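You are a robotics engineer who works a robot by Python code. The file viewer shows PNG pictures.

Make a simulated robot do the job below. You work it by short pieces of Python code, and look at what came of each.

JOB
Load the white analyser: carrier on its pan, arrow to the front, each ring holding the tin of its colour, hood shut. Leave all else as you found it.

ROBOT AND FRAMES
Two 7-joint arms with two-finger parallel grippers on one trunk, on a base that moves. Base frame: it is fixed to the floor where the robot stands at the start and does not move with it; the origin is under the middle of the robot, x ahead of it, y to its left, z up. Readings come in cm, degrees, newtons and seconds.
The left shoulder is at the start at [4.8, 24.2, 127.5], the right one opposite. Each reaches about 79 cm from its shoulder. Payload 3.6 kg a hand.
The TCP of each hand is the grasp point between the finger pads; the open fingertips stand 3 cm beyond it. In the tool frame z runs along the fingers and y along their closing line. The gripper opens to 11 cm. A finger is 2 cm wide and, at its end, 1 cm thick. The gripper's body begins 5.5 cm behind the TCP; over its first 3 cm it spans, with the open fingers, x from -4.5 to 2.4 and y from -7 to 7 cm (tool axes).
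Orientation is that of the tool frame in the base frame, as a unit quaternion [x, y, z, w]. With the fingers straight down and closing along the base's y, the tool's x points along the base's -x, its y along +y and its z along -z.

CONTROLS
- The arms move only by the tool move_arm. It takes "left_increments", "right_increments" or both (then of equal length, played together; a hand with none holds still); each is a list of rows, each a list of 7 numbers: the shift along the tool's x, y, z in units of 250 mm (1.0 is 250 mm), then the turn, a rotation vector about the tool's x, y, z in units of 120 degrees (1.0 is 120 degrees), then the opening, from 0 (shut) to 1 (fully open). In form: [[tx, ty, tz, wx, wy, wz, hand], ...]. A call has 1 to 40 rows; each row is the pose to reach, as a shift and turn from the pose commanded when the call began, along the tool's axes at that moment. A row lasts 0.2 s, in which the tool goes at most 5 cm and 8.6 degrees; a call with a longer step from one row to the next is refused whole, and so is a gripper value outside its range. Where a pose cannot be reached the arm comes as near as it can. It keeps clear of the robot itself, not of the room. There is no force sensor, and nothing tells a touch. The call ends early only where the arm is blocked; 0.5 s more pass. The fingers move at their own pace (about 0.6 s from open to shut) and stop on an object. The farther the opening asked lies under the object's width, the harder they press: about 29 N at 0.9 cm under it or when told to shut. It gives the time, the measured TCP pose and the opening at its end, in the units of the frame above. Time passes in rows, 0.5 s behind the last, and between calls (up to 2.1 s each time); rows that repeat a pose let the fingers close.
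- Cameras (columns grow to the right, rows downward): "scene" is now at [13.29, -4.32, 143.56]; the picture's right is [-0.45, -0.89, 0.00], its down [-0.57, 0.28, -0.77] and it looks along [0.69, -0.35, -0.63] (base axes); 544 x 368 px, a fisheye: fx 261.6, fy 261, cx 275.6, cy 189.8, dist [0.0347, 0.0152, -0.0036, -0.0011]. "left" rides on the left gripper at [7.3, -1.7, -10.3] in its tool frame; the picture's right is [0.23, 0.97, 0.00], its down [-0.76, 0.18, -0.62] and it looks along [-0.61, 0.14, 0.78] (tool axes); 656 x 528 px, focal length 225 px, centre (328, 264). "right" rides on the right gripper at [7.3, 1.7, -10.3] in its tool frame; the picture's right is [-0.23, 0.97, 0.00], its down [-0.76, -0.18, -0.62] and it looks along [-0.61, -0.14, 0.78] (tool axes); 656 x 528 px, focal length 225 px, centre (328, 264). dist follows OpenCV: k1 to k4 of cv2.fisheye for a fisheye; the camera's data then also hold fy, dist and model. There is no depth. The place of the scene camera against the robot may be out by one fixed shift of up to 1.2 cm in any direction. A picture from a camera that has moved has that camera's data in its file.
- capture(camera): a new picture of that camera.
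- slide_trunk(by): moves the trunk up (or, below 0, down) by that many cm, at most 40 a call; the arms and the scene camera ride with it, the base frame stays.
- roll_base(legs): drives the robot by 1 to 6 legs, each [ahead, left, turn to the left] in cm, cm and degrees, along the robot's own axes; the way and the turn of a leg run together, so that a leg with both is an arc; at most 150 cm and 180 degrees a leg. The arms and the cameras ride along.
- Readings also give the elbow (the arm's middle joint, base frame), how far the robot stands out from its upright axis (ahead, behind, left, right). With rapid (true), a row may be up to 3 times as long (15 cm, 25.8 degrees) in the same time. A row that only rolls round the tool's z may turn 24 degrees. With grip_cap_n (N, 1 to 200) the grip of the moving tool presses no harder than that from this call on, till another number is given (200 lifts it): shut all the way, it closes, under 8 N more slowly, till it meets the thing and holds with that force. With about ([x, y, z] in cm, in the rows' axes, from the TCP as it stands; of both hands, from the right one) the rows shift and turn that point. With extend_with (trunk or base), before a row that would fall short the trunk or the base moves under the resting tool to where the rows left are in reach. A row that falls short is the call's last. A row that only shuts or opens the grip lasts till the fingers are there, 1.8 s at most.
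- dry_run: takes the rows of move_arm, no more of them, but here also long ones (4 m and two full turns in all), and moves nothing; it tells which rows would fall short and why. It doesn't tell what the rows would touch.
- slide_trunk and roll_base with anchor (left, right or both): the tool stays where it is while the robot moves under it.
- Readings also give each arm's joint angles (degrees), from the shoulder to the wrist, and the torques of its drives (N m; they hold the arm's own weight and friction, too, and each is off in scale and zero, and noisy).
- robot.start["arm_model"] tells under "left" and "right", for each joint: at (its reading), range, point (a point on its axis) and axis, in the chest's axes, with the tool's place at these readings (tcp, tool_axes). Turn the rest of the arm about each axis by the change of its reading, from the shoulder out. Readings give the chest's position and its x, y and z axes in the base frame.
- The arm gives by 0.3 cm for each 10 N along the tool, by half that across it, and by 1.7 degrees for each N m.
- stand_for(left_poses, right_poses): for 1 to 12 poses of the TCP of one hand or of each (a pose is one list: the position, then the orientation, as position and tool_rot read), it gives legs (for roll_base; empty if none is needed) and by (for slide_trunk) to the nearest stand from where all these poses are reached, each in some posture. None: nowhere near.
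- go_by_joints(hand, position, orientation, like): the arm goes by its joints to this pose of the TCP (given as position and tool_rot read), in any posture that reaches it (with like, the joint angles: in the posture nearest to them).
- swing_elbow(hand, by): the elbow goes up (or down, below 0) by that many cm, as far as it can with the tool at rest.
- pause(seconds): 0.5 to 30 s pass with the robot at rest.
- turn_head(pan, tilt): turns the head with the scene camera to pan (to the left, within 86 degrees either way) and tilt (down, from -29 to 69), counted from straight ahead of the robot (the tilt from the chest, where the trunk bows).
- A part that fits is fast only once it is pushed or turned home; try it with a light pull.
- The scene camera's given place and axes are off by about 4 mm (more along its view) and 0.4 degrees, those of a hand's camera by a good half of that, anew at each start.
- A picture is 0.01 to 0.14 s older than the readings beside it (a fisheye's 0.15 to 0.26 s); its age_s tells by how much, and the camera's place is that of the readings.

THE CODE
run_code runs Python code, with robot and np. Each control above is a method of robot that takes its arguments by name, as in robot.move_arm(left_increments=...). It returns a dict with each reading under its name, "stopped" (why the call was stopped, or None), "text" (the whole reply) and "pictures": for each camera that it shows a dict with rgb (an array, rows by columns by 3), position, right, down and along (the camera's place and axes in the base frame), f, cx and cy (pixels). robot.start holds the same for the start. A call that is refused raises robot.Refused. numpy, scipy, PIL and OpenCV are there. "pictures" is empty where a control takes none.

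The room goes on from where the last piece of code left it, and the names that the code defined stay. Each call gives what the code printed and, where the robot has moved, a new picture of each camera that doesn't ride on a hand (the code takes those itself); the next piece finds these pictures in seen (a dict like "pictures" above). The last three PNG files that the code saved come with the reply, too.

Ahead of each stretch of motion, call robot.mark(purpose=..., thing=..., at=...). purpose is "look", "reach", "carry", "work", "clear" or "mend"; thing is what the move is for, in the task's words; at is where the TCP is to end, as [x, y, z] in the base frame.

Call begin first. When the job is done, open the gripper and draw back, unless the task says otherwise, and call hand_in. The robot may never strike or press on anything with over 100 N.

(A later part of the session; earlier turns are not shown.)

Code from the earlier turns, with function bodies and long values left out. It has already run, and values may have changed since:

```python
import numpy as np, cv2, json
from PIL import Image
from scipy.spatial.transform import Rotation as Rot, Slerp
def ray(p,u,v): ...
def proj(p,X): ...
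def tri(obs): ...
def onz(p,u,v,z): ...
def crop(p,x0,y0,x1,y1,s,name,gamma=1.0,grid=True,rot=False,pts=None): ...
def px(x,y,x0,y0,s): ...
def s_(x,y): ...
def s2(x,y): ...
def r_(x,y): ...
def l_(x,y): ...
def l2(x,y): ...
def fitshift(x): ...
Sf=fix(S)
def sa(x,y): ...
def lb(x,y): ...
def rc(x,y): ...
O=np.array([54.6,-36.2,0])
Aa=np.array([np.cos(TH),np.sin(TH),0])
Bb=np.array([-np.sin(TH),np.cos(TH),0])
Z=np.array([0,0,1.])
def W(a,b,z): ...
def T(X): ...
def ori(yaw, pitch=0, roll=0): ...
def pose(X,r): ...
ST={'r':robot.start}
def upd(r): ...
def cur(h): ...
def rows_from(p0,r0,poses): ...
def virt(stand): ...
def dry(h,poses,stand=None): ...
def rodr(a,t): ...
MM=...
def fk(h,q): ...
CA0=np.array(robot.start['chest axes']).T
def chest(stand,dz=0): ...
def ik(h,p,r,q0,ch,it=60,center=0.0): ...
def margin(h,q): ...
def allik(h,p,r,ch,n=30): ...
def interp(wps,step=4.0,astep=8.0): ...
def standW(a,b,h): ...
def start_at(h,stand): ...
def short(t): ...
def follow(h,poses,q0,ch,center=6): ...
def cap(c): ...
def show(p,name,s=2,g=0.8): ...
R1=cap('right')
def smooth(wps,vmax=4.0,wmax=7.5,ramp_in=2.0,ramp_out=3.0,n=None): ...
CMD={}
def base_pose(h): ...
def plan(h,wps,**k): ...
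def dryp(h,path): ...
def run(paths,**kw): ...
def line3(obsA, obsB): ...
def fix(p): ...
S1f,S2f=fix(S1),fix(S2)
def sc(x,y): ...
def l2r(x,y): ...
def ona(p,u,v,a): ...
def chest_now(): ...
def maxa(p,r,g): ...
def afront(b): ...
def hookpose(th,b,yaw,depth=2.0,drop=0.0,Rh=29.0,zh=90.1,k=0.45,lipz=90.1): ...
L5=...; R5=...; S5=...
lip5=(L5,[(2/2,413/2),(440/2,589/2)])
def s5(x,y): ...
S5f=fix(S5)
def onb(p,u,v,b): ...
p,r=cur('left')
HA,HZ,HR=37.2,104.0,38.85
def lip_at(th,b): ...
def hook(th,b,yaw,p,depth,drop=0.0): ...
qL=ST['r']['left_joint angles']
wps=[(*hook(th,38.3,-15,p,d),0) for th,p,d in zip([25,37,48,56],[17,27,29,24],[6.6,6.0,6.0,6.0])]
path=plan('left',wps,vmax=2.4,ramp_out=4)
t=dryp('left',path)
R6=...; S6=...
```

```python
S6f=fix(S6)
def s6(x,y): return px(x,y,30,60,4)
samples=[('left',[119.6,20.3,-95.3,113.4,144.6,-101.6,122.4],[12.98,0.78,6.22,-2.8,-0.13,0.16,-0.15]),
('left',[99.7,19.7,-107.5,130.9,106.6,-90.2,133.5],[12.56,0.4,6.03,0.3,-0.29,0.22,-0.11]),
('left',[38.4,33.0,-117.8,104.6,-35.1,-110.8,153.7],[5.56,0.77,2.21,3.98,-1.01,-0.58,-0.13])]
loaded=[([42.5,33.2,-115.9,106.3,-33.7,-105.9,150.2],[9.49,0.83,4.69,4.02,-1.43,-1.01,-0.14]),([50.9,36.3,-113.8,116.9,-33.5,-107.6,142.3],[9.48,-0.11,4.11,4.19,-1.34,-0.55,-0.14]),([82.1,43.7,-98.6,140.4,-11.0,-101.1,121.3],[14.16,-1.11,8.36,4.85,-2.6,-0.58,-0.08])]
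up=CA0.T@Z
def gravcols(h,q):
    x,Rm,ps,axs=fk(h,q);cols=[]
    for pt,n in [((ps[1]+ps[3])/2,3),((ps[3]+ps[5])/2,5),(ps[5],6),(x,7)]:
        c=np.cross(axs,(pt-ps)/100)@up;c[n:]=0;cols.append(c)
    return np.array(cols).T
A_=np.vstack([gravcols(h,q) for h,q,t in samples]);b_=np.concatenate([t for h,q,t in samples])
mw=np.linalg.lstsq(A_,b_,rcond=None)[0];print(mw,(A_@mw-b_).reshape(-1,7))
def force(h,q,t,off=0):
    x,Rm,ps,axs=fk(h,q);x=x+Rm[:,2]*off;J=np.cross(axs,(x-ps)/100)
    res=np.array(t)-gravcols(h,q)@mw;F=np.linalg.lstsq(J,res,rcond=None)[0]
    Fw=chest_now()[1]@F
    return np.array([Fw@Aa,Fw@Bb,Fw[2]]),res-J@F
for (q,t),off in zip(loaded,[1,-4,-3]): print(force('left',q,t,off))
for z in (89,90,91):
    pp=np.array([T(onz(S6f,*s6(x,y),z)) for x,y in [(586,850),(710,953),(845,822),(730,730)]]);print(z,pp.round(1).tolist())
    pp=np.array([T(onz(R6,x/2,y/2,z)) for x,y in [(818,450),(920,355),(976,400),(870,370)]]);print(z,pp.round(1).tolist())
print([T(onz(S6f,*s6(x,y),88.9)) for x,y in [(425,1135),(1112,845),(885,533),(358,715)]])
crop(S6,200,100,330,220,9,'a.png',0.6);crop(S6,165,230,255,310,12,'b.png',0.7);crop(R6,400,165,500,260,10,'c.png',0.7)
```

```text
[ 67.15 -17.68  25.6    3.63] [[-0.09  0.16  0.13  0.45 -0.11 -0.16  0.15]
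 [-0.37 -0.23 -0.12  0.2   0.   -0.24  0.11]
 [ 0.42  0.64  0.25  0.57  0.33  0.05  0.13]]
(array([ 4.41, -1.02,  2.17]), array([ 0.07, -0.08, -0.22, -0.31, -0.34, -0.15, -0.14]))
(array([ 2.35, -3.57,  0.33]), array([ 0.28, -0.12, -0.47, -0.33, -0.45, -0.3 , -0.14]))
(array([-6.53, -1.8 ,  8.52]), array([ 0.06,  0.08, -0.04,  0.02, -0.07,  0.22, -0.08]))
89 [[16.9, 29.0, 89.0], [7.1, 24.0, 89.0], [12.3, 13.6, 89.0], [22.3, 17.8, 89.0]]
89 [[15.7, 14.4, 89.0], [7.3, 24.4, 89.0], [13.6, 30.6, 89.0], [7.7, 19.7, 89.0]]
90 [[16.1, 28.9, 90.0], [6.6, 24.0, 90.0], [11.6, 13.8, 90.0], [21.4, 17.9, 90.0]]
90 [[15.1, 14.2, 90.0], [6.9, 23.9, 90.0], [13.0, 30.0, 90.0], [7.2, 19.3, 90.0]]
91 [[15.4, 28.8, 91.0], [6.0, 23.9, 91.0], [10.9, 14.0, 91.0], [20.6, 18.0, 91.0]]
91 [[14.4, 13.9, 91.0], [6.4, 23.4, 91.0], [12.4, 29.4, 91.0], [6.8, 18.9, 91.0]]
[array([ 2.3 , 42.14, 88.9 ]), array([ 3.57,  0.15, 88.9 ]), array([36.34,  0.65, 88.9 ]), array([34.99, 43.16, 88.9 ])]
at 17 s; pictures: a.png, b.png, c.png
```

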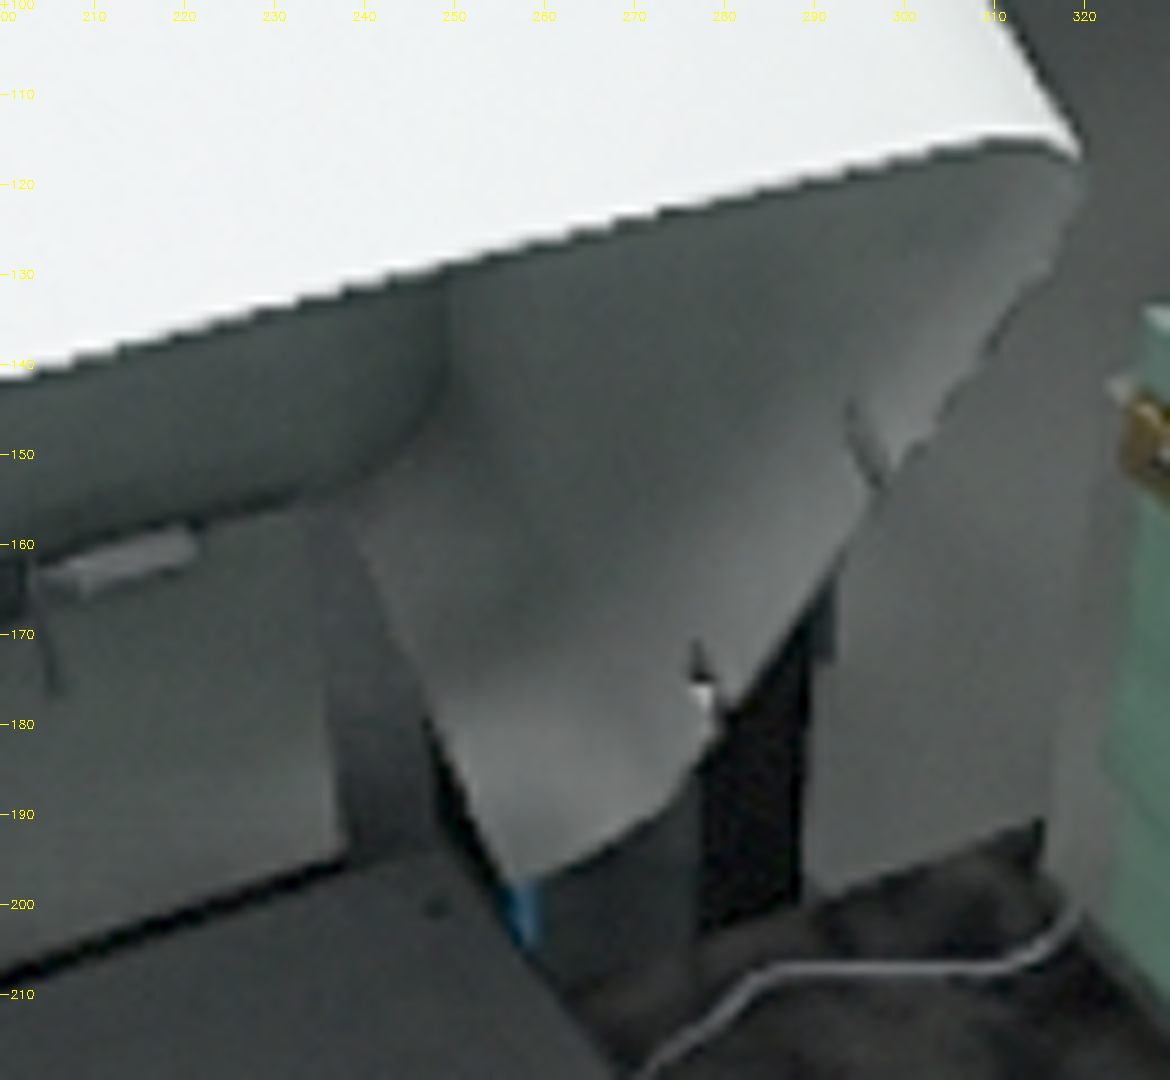

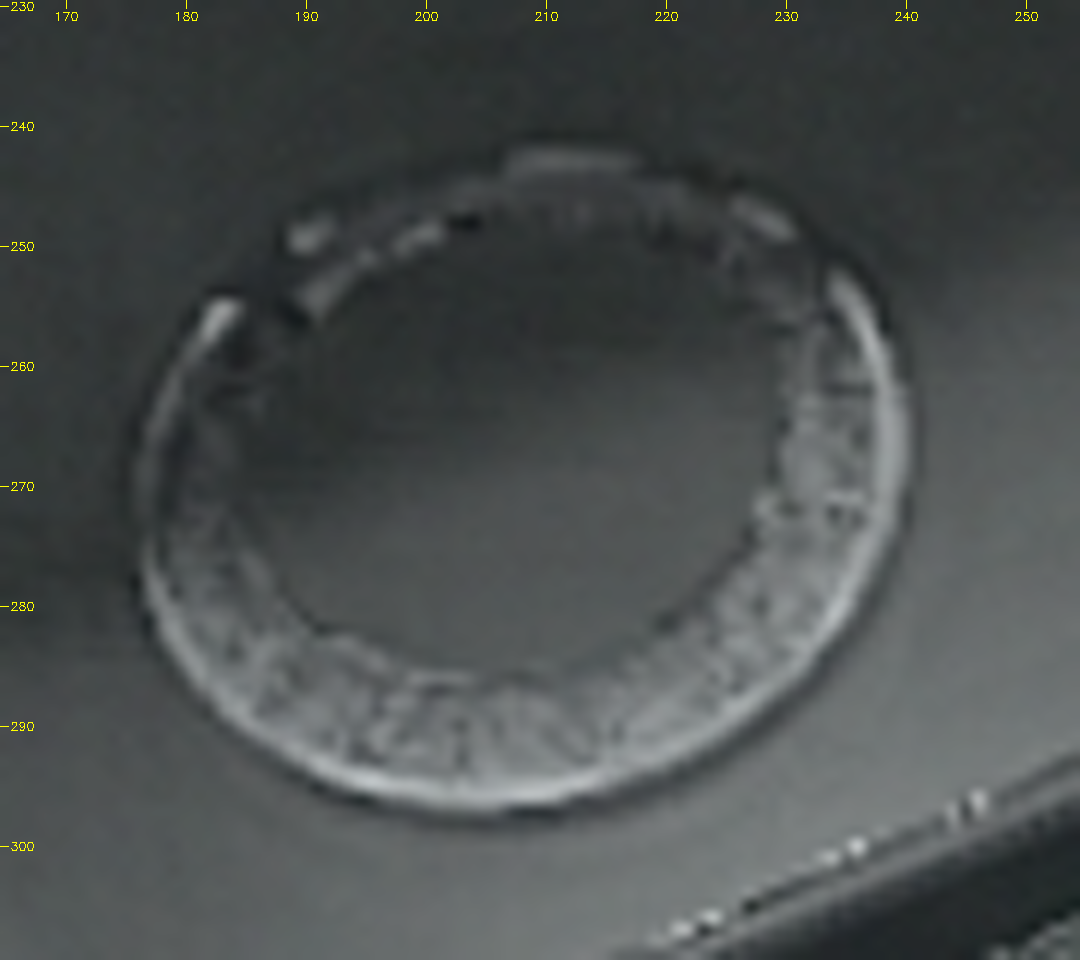

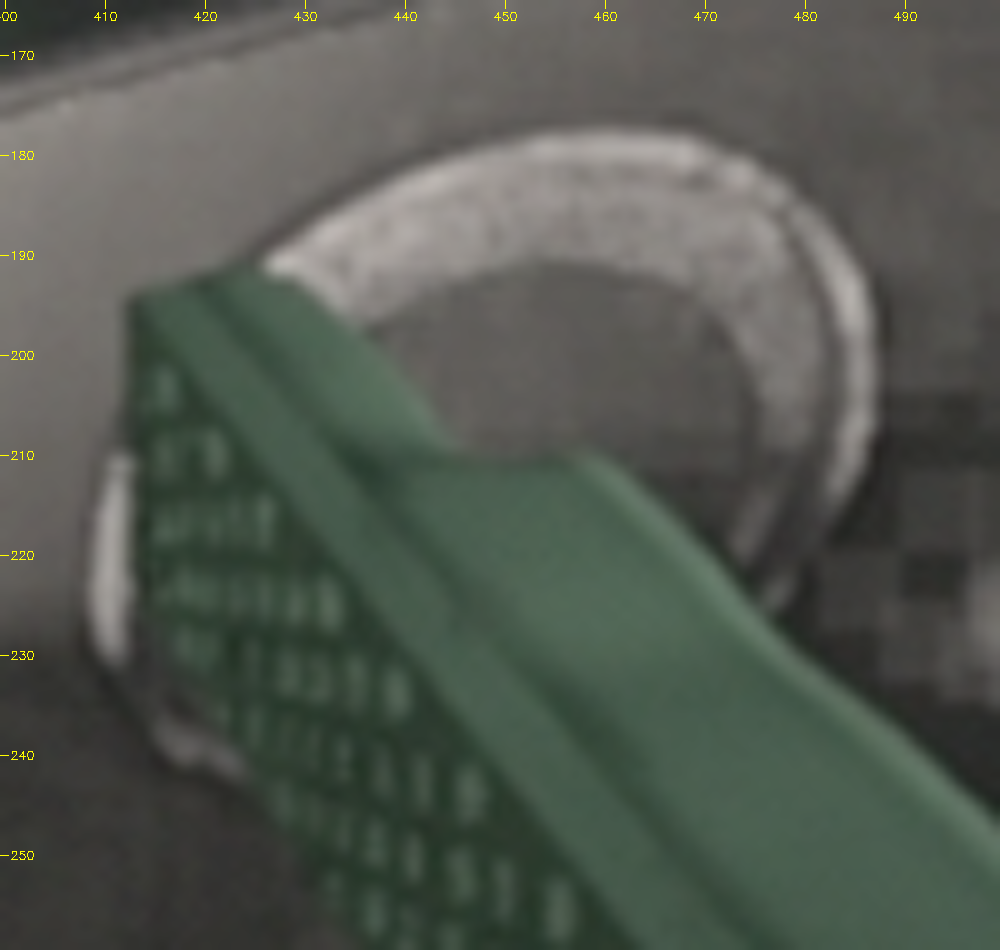

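```python
steps=[(th,float(np.interp(th,[56,70],[24,10]))) for th in (58,60,62,64,66,68,70)]
CMD.pop('left',None)
full=[(*hook(th,38.3,-15,p,6.0),0) for th,p in steps]
t=dryp('left',full);print(t)
if t.startswith('every'):
    robot.mark(purpose='work',thing='hood of the white analyser',at=[float(v) for v in full[-1][0]])
    F0=force('left',ST['r']['left_joint angles'],ST['r']['left_joint torques'],-3)[0]
    for (th,p),w in zip(steps,full):
        p0,r0=base_pose('left')
        r=upd(robot.move_arm(left_increments=rows_from(p0,r0,[w])))
        CMD['left']=(w[0],w[1])
        F=force('left',r['left_joint angles'],r['left_joint torques'],-3)[0]
        e=T(cur('left')[0])-T(w[0])
        print(th,F,e,r['left_joint torques'],r['stopped'])
        if np.linalg.norm(F-F0)>10 or r['stopped'] or np.linalg.norm(e)>0.6: break
        F0=F
    L7=cap('left');S7=cap('scene');show(L7,'a.png',g=0.7);show(S7,'c.png',g=0.7)
```

```text
every row is in reach
58 [-11.12  -7.46  12.78] [ 0.37  0.25 -0.31] [15.54, -4.24, 9.87, 6.72, -3.96, -0.69, -0.02] None
60 [-9.25 -9.01 14.96] [ 0.43  0.25 -0.29] [17.09, -4.63, 10.68, 6.21, -3.85, -0.5, -0.11] None
62 [-12.07  -3.94  14.89] [ 0.28  0.14 -0.31] [17.61, -3.01, 11.11, 6.13, -3.85, -0.59, -0.11] None
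64 [-11.01  -5.52  16.65] [ 0.27  0.05 -0.28] [18.57, -3.6, 12.14, 5.62, -4.1, -0.44, -0.08] None
66 [-3.24 -3.19 24.66] [ 0.04  0.15 -0.65] [21.99, -1.79, 15.35, 2.51, -5.14, -1.45, 0.03] None
at 20 s; pictures: scene, a.png, c.png
```

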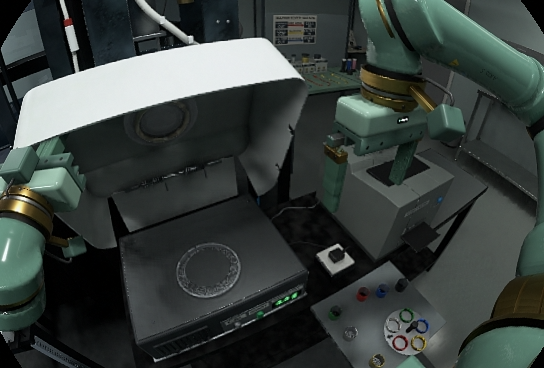

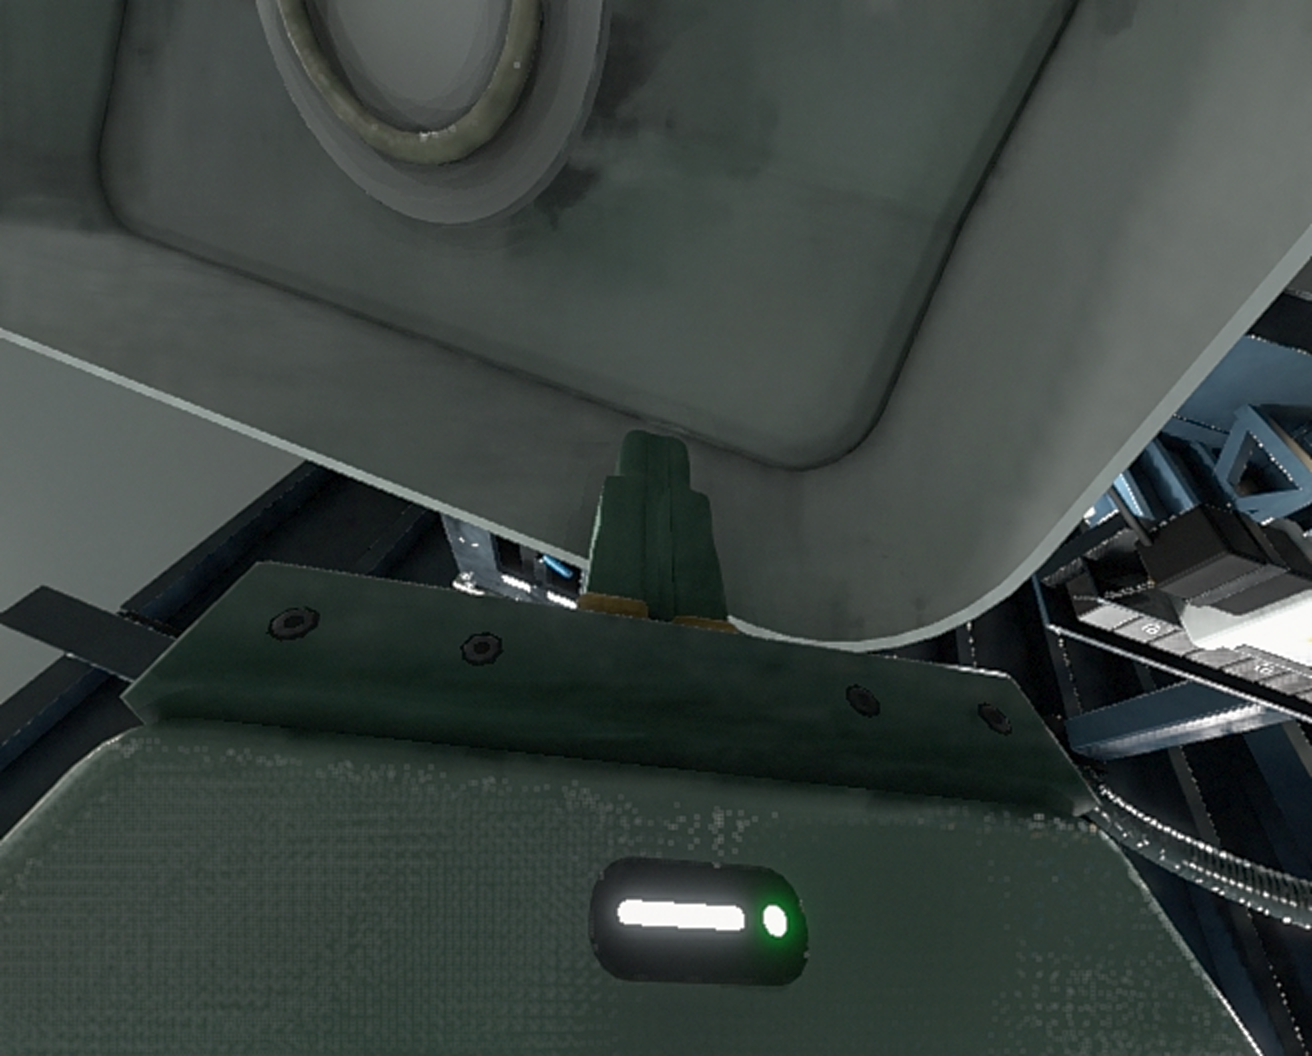

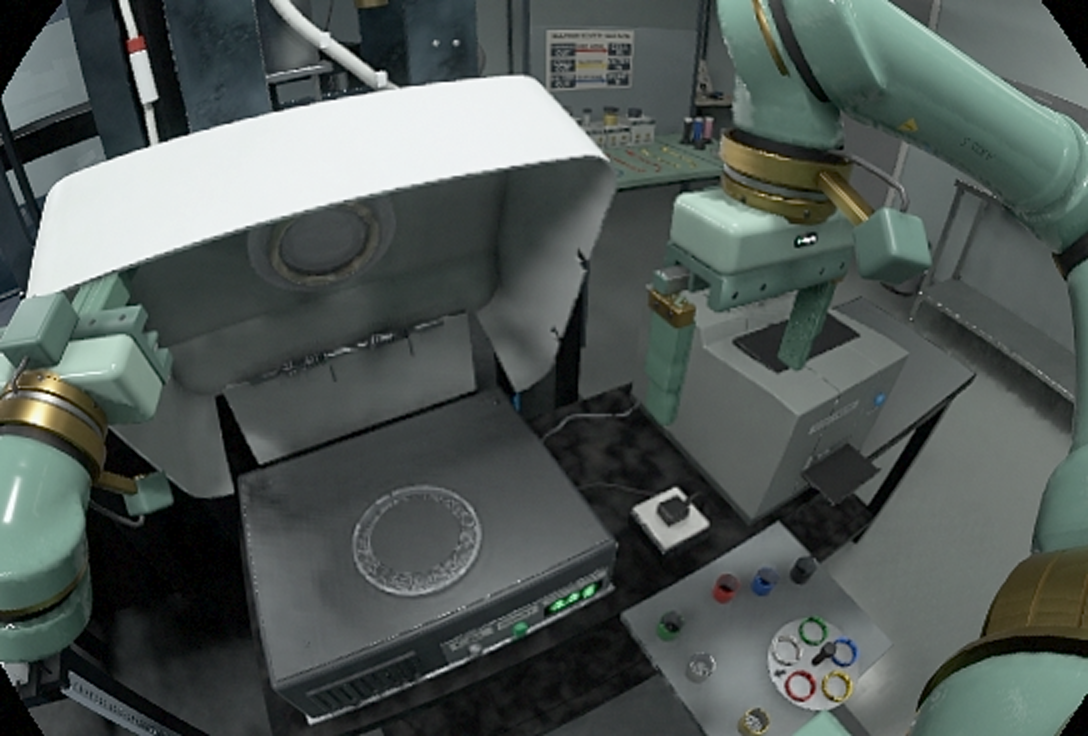

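```python
w=(*hook(64.3,38.3,-15,15.7,6.0),0)
robot.mark(purpose='work',thing='hood of the white analyser',at=[float(v) for v in w[0]])
r=run({'left':[w]})
print(force('left',r['left_joint angles'],r['left_joint torques'],-3)[0],T(r['left_elbow']))
S8=cap('scene');R8=cap('right');L8=cap('left')
# wrist envelope from earlier pictures
for nm,pic,h,q,ch in [('S',Sf,'left',MM['left']['at'],chest((-0.31,-0.13,0.3))),('S2',S2f,'left',[99.7,19.7,-107.5,130.9,106.6,-90.2,133.5],(np.array([34.14,2.28,127.48]),chest_now()[1]))]:
    x,Rm,ps,axs=fk(h,q);Pw=ps@ch[1].T+ch[0]
    im=cv2.resize(pic['rgb'],None,fx=2,fy=2).copy()
    for dz in (0,3,6,9):
        u,v=proj(pic,Pw[5]+[0,0,dz])[0];cv2.circle(im,(int(2*u),int(2*v)),3,(255,0,0),-1)
    for k in (3,4,6):
        u,v=proj(pic,Pw[k])[0];cv2.circle(im,(int(2*u),int(2*v)),3,(0,0,255),-1)
    Image.fromarray(im).save(nm+'w.png')
```

```text
left at [ 11.52  37.47 130.48] err [ 0.07 -0.06 -0.08] ang [-0.   -0.15 -0.2 ] w 0.01 q [88.4, 43.3, -88.9, 138.4, 8.7, -96.1, 116.4] tq [16.15, -1.98, 9.65, 3.24, -2.81, -0.78, -0.04]
stopped: None t 21.0 chest [34.25, 2.34, 127.94]
["left joints allow a turn about the tool's z of: [350.0, -150.0]"]
[-5.78 -3.16 10.27] [ -6.39  71.21 125.15]
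at 21 s; pictures: scene, Sw.png, S2w.png
```

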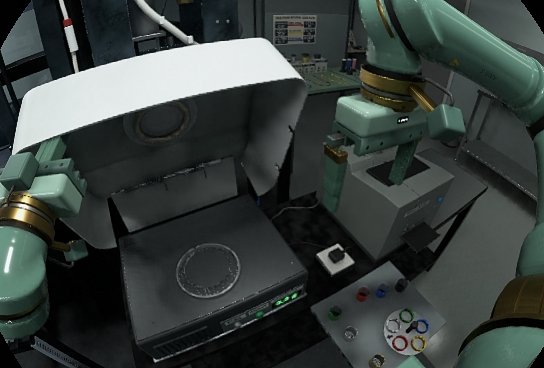

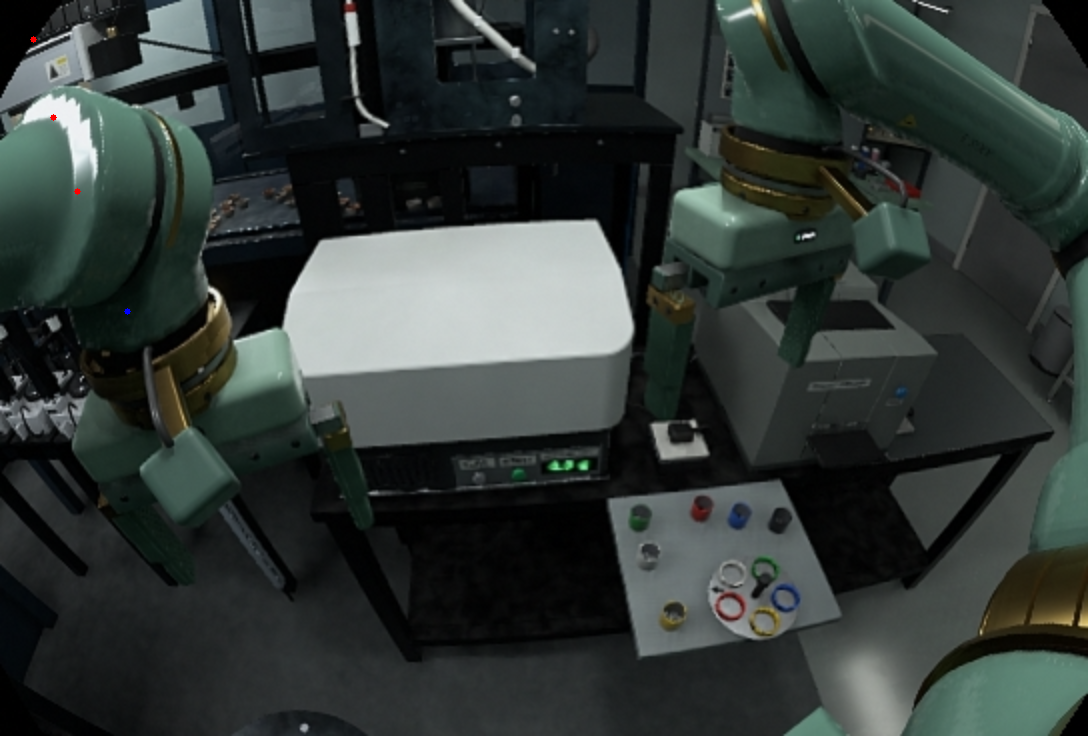

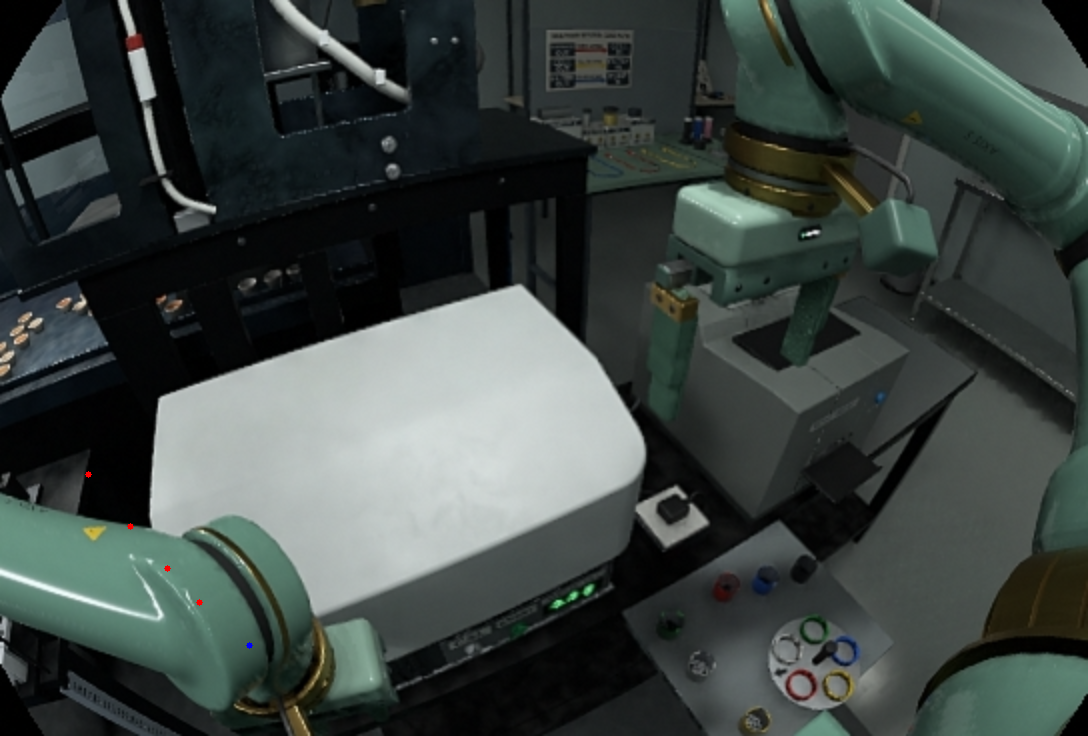

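```python
def r1(x,y): return (R1,*px(x,y,130,0,6))
for nm,o in [('knobtop',[r_(310,262),r1(447,398),(Sf,*s_(703,712)[1:])]),('postfoot',[r_(338,241),r1(514,410),(Sf,*s_(660,780)[1:]),l_(215,78)]),('arrowtip',[r_(473,316),r1(716,433),l_(500,342)]),('arrowtail',[r_(437,295),r1(660,424),l_(420,258)])]:
    X,e=tri(o);print(nm,T(X),e)
CMD.pop('right',None)
qR=ST['r']['right_joint angles']
for y0 in (-70,):
    path=plan('right',[(W(-8,-12,110),ori(y0*.45),.7),(W(-20.6,-17.5,92),ori(y0),.45)])
    p2=interp([path[-1],(W(-20.6,-17.5,83),ori(y0),.45),(W(-20,-17,92),ori(y0),.2),(W(-8,-8,99),ori(y0+40),.2),(W(2,10,101),ori(y0+90),.2),(W(14,21.5,101),ori(y0+120),.2),(W(14,21.5,97),ori(y0+120),.2)],step=5,astep=12)
    f=follow('right',path+p2,qR,chest_now())
    print(len(path),len(p2),dryp('right',path+p2),round(max(x[1] for x in f),2))
    for x in f[::3]: print(x[0].round(0),T(x[2][3]).round(0))
```

```text
knobtop [-20.55 -18.12  81.44] [0.16, 0.07, 0.11]
postfoot [-20.43 -18.08  76.87] [0.34, 0.11, 0.13, 0.37]
arrowtip [-18.31 -12.08  76.7 ] [0.25, 0.1, 0.23]
arrowtail [-19.03 -13.77  76.79] [0.18, 0.16, 0.1]
14 18 every row is in reach 0.0
[ 130.   68.  -97.  131.  162. -126.  110.] [-20. -24. 136.]
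[ 120.   85.  -99.  134.  147. -125.  111.] [-27. -27. 130.]
[  98.   99.  -95.  135.  122. -108.  106.] [-34. -27. 127.]
[  79.  109. -101.  135.   98.  -81.  107.] [-39. -26. 129.]
[  63.  110. -108.  133.   77.  -58.  116.] [-39. -26. 131.]
[  48.   94. -109.  120.   56.  -41.  129.] [-32. -27. 127.]
[ 46. 105. -87. 136.  79. -60. 117.] [-35. -27. 132.]
[ 50.  88. -67. 136. 100. -91. 106.] [-28. -27. 126.]
[  62.   61.  -71.  130.  109. -112.  102.] [-17. -22. 119.]
[  74.   39.  -80.  112.  112. -114.   81.] [ -7. -13. 119.]
[  79.   17.  -81.   81.  111. -112.   49.] [ -2.  -3. 120.]
at 21 s; pictures: scene
```

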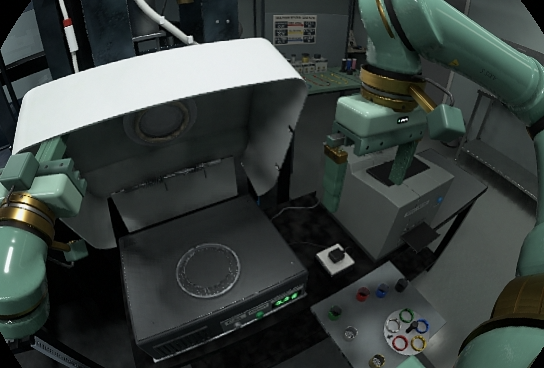

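```python
y0=-66
tg=W(-20.5,-18.1,89)
path=plan('right',[(W(-9,-13,109),ori(y0*.45),.7),(W(-19,-18,94),ori(y0*.95),.45),(tg,ori(y0),.42)])
t=dryp('right',path);print(t)
if t.startswith('every'):
    robot.mark(purpose='reach',thing='carrier',at=[float(v) for v in tg])
    r=run({'right':path});print(T(r['left_position']),r['left_joint torques'])
    R9=cap('right');S9=cap('scene');show(R9,'a.png',g=0.8)
```

```text
every row is in reach
right at [-20.7  -17.95  88.74] err [-0.2   0.15 -0.26] ang [0.08 0.08 0.06] w 4.66 q [102.4, 117.6, -140.6, 128.5, 75.9, -70.4, 106.9] tq [-2.56, -0.25, 4.8, 2.87, -0.01, -0.25, 0.03]
stopped: None t 25.0 chest [34.36, 2.31, 127.59]
["right joints allow a turn about the tool's z of: [70.0, -280.0]"]
[ 11.47  37.47 130.47] [15.97, -1.43, 9.98, 2.51, -2.85, -0.83, -0.05]
at 25 s; pictures: scene, a.png
```

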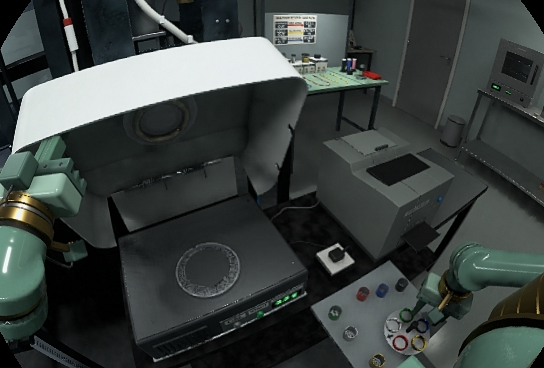

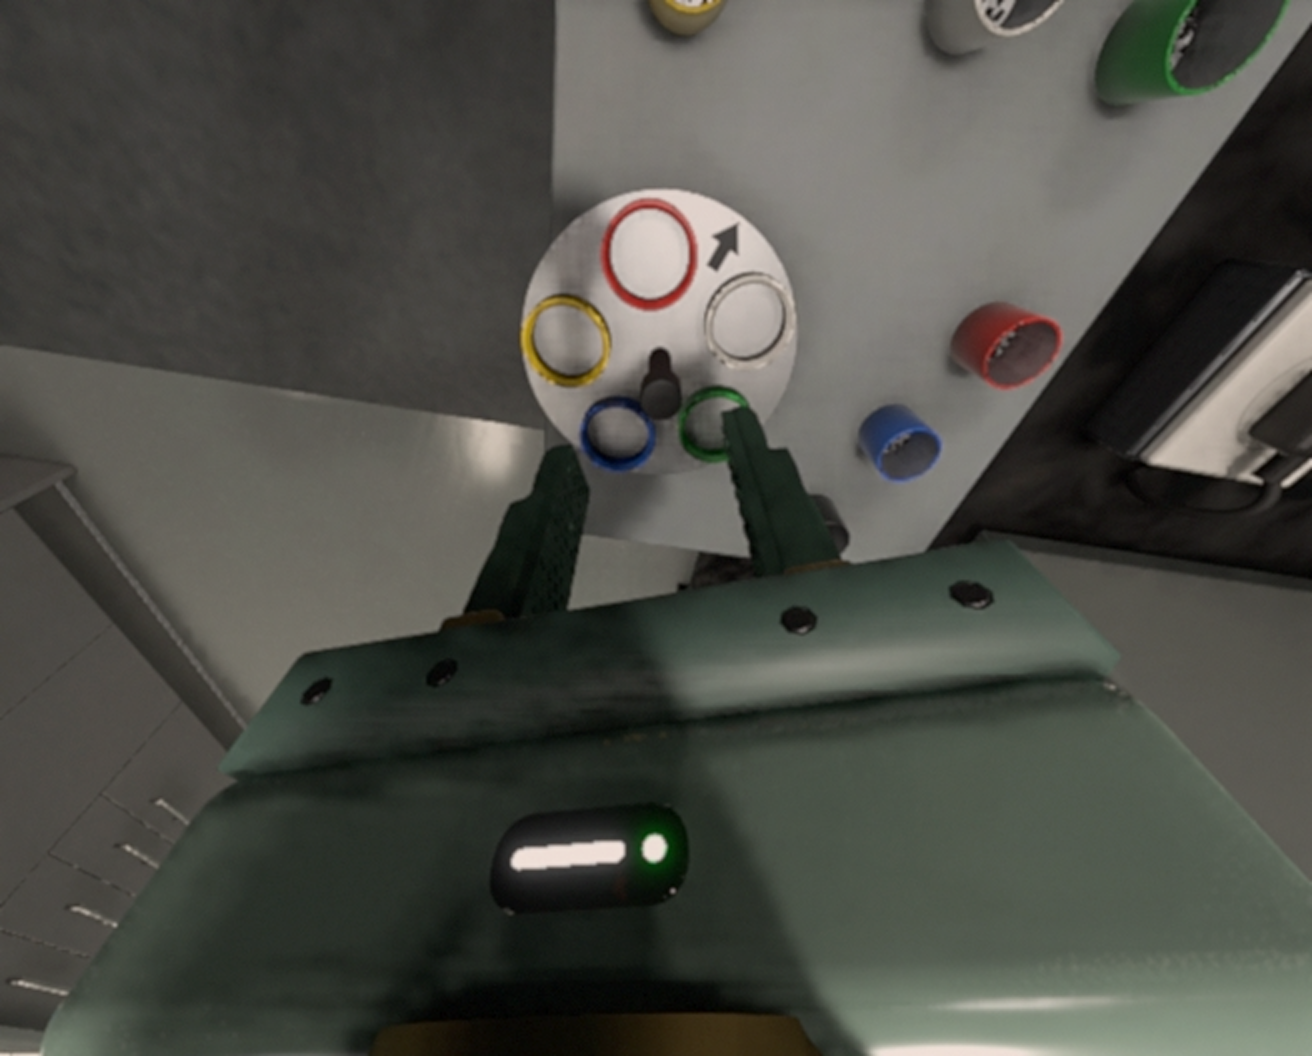

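```python
def ortho(p,ac,bc,z,half,s=50,g=0.8,name=None,circles=(),marks=()):
    n=int(2*half*s);ii,jj=np.mgrid[0:n,0:n]
    a=ac+half-(ii+.5)/s;b=bc+half-(jj+.5)/s
    X=O+a[...,None]*Aa+b[...,None]*Bb+z*Z
    uv=proj(p,X.reshape(-1,3)).reshape(n,n,2).astype(np.float32)
    im=cv2.remap(((p['rgb']/255.)**g*255).astype(np.uint8),uv[...,0],uv[...,1],cv2.INTER_CUBIC)
    f=lambda a,b:(int(round((bc+half-b)*s-.5)),int(round((ac+half-a)*s-.5)))
    for k in range(int(np.ceil(ac-half)),int(ac+half)+1):
        y=f(k,0)[1];cv2.line(im,(0,y),(10,y),(255,255,0),1);cv2.putText(im,str(k),(12,y+4),0,.4,(255,255,0),1)
    for k in range(int(np.ceil(bc-half)),int(bc+half)+1):
        x=f(0,k)[0];cv2.line(im,(x,0),(x,10),(255,255,0),1);cv2.putText(im,str(k),(x-10,22),0,.4,(255,255,0),1)
    for a_,b_,r_c in circles: cv2.circle(im,f(a_,b_),int(round(r_c*s)),(255,0,255),1,cv2.LINE_AA)
    for a_,b_ in marks: cv2.drawMarker(im,f(a_,b_),(0,255,255),cv2.MARKER_CROSS,10,1)
    if name: Image.fromarray(im).save(name)
    return im
ortho(R9,-20.5,-18,76.6,9,s=60,name='a.png');ortho(R1,-20.5,-18,76.6,9,s=60,name='b.png');crop(R9,250,85,410,245,7,'c.png',0.6)
```

```text
at 25 s; pictures: a.png, b.png, c.png
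```

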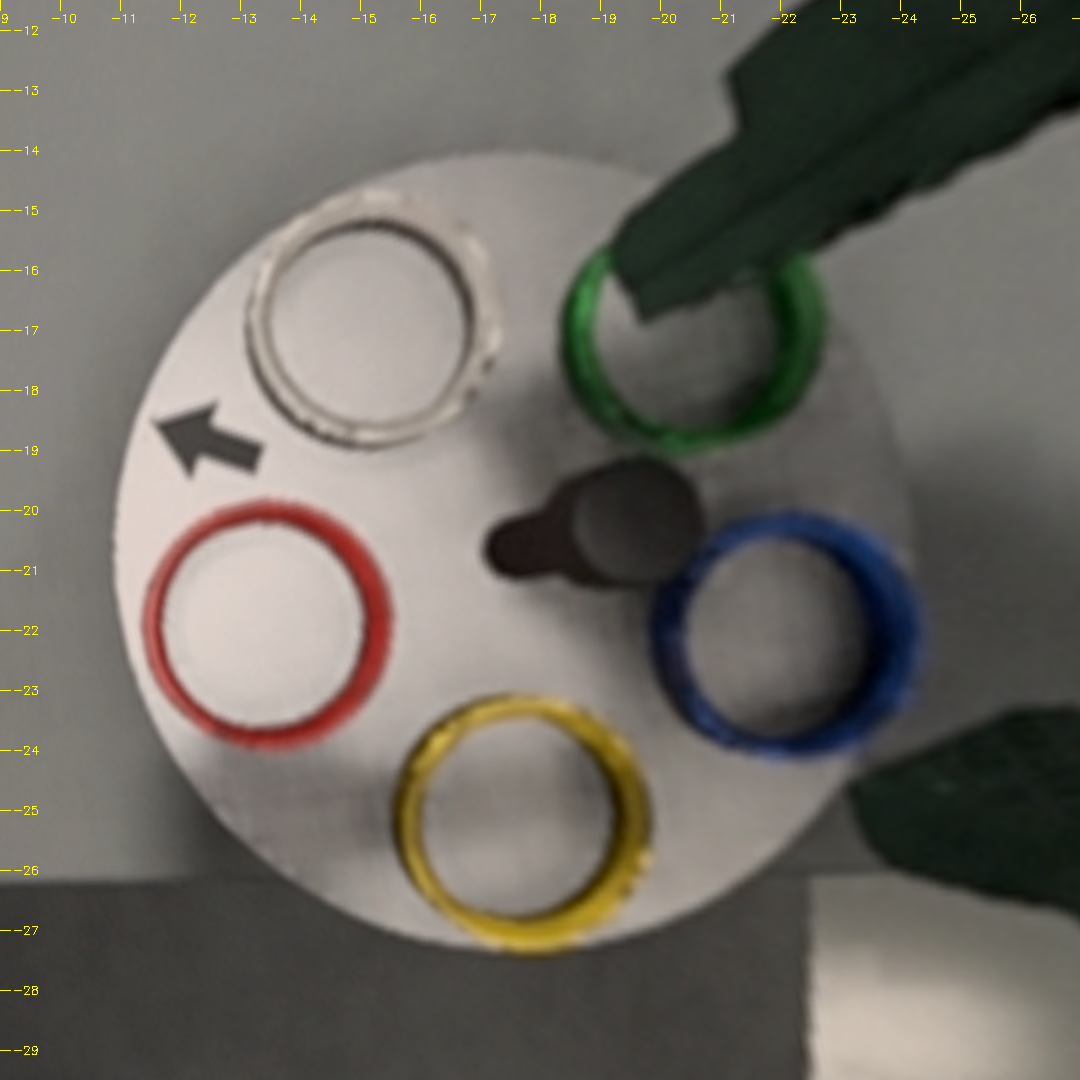

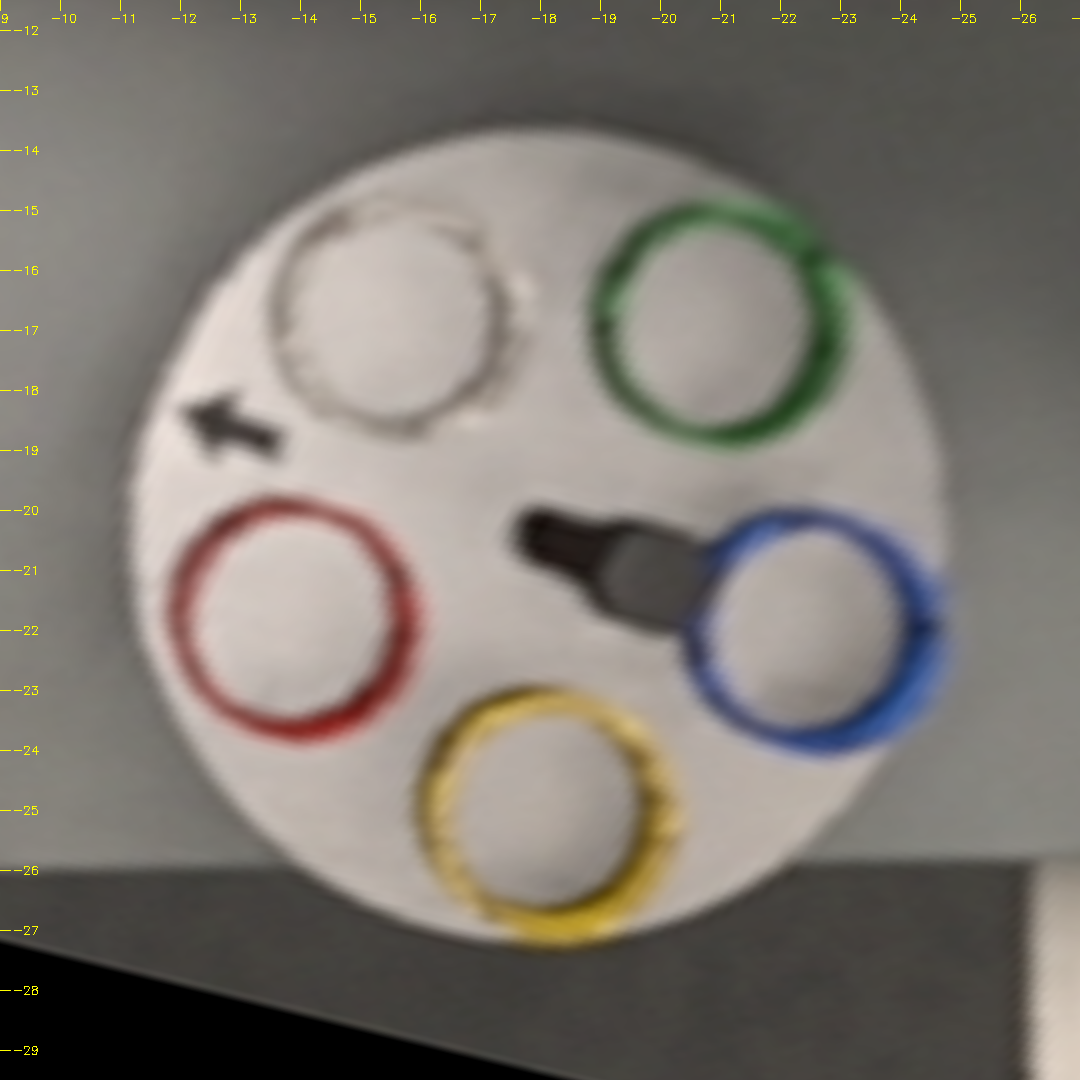

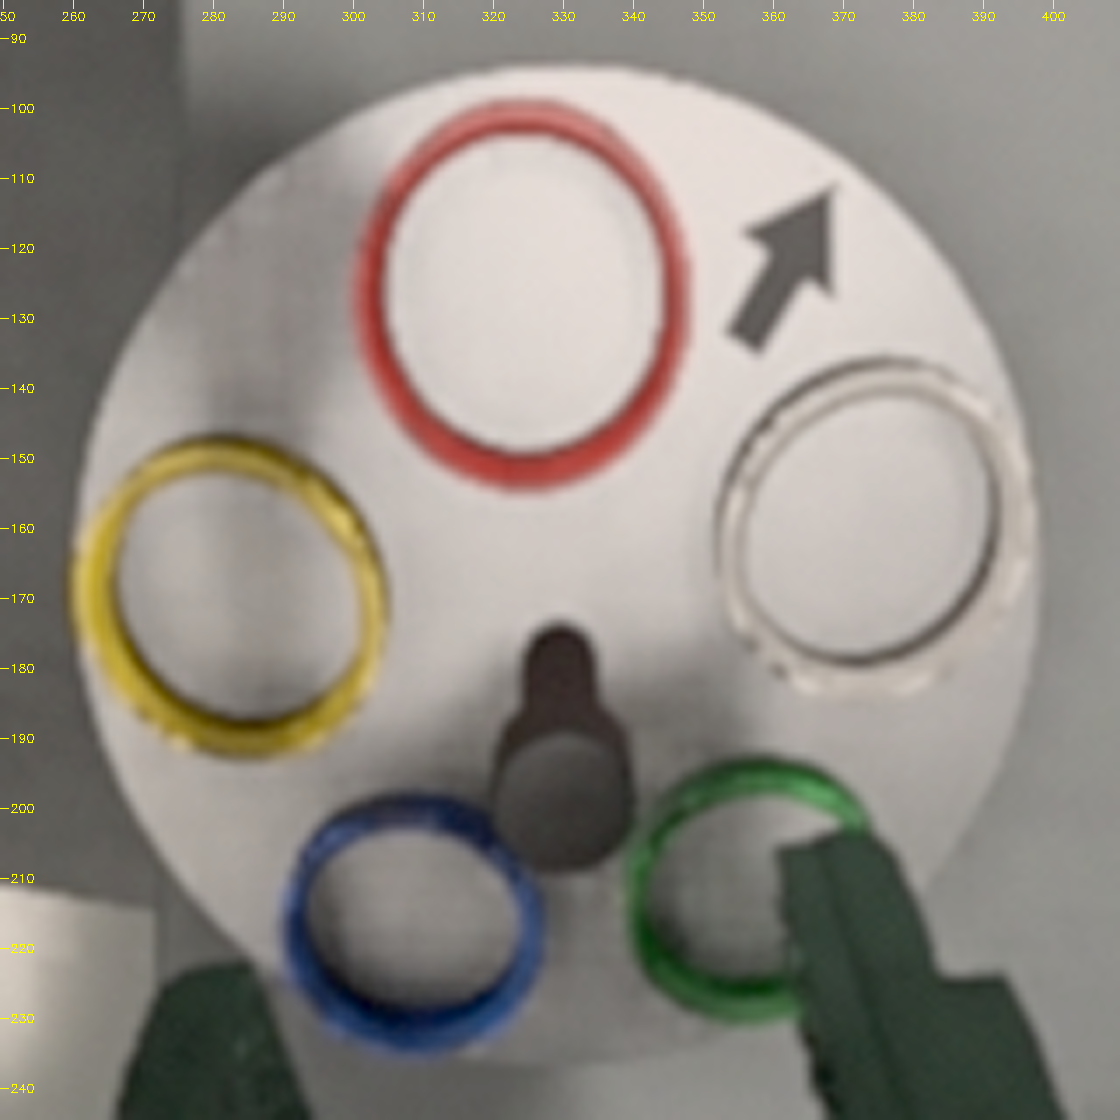

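```python
def cam_in_tool(pic,p,r):
    return r.inv().apply(pic['position']-p), np.array([r.inv().apply(pic[k]) for k in('right','down','along')])
p9,r9=cur('right');cp,cR=cam_in_tool(R9,p9,r9);print(cp,cR.round(4))
def toolpts(pic,pts_):
    c=(np.array(pts_,float)-cp)@cR.T;return np.stack([pic['cx']+pic['f']*c[:,0]/c[:,2],pic['cy']+pic['f']*c[:,1]/c[:,2]],1)
def fpts(w): return [[x,s*(w/2+d),z] for s in(-1,1) for x in(-1,1) for d in (0,1) for z in (3,)]+[[1,s*w/2,z] for s in(-1,1) for z in (2,1,0,-1,-2)]
crop(R9,240,190,420,300,7,'a.png',0.45,pts=toolpts(R9,fpts(4.66)))
crop(R8,190,215,270,295,10,'b.png',0.6,pts=toolpts(R9,fpts(10.99)))
crop(R8,400,180,480,260,10,'c.png',0.6,pts=toolpts(R9,fpts(10.99)))
```

```text
[  7.45   1.72 -10.37] [[-0.23  0.97  0.  ]
 [-0.76 -0.18 -0.62]
 [-0.61 -0.14  0.78]]
at 25 s; pictures: a.png, b.png, c.png
```

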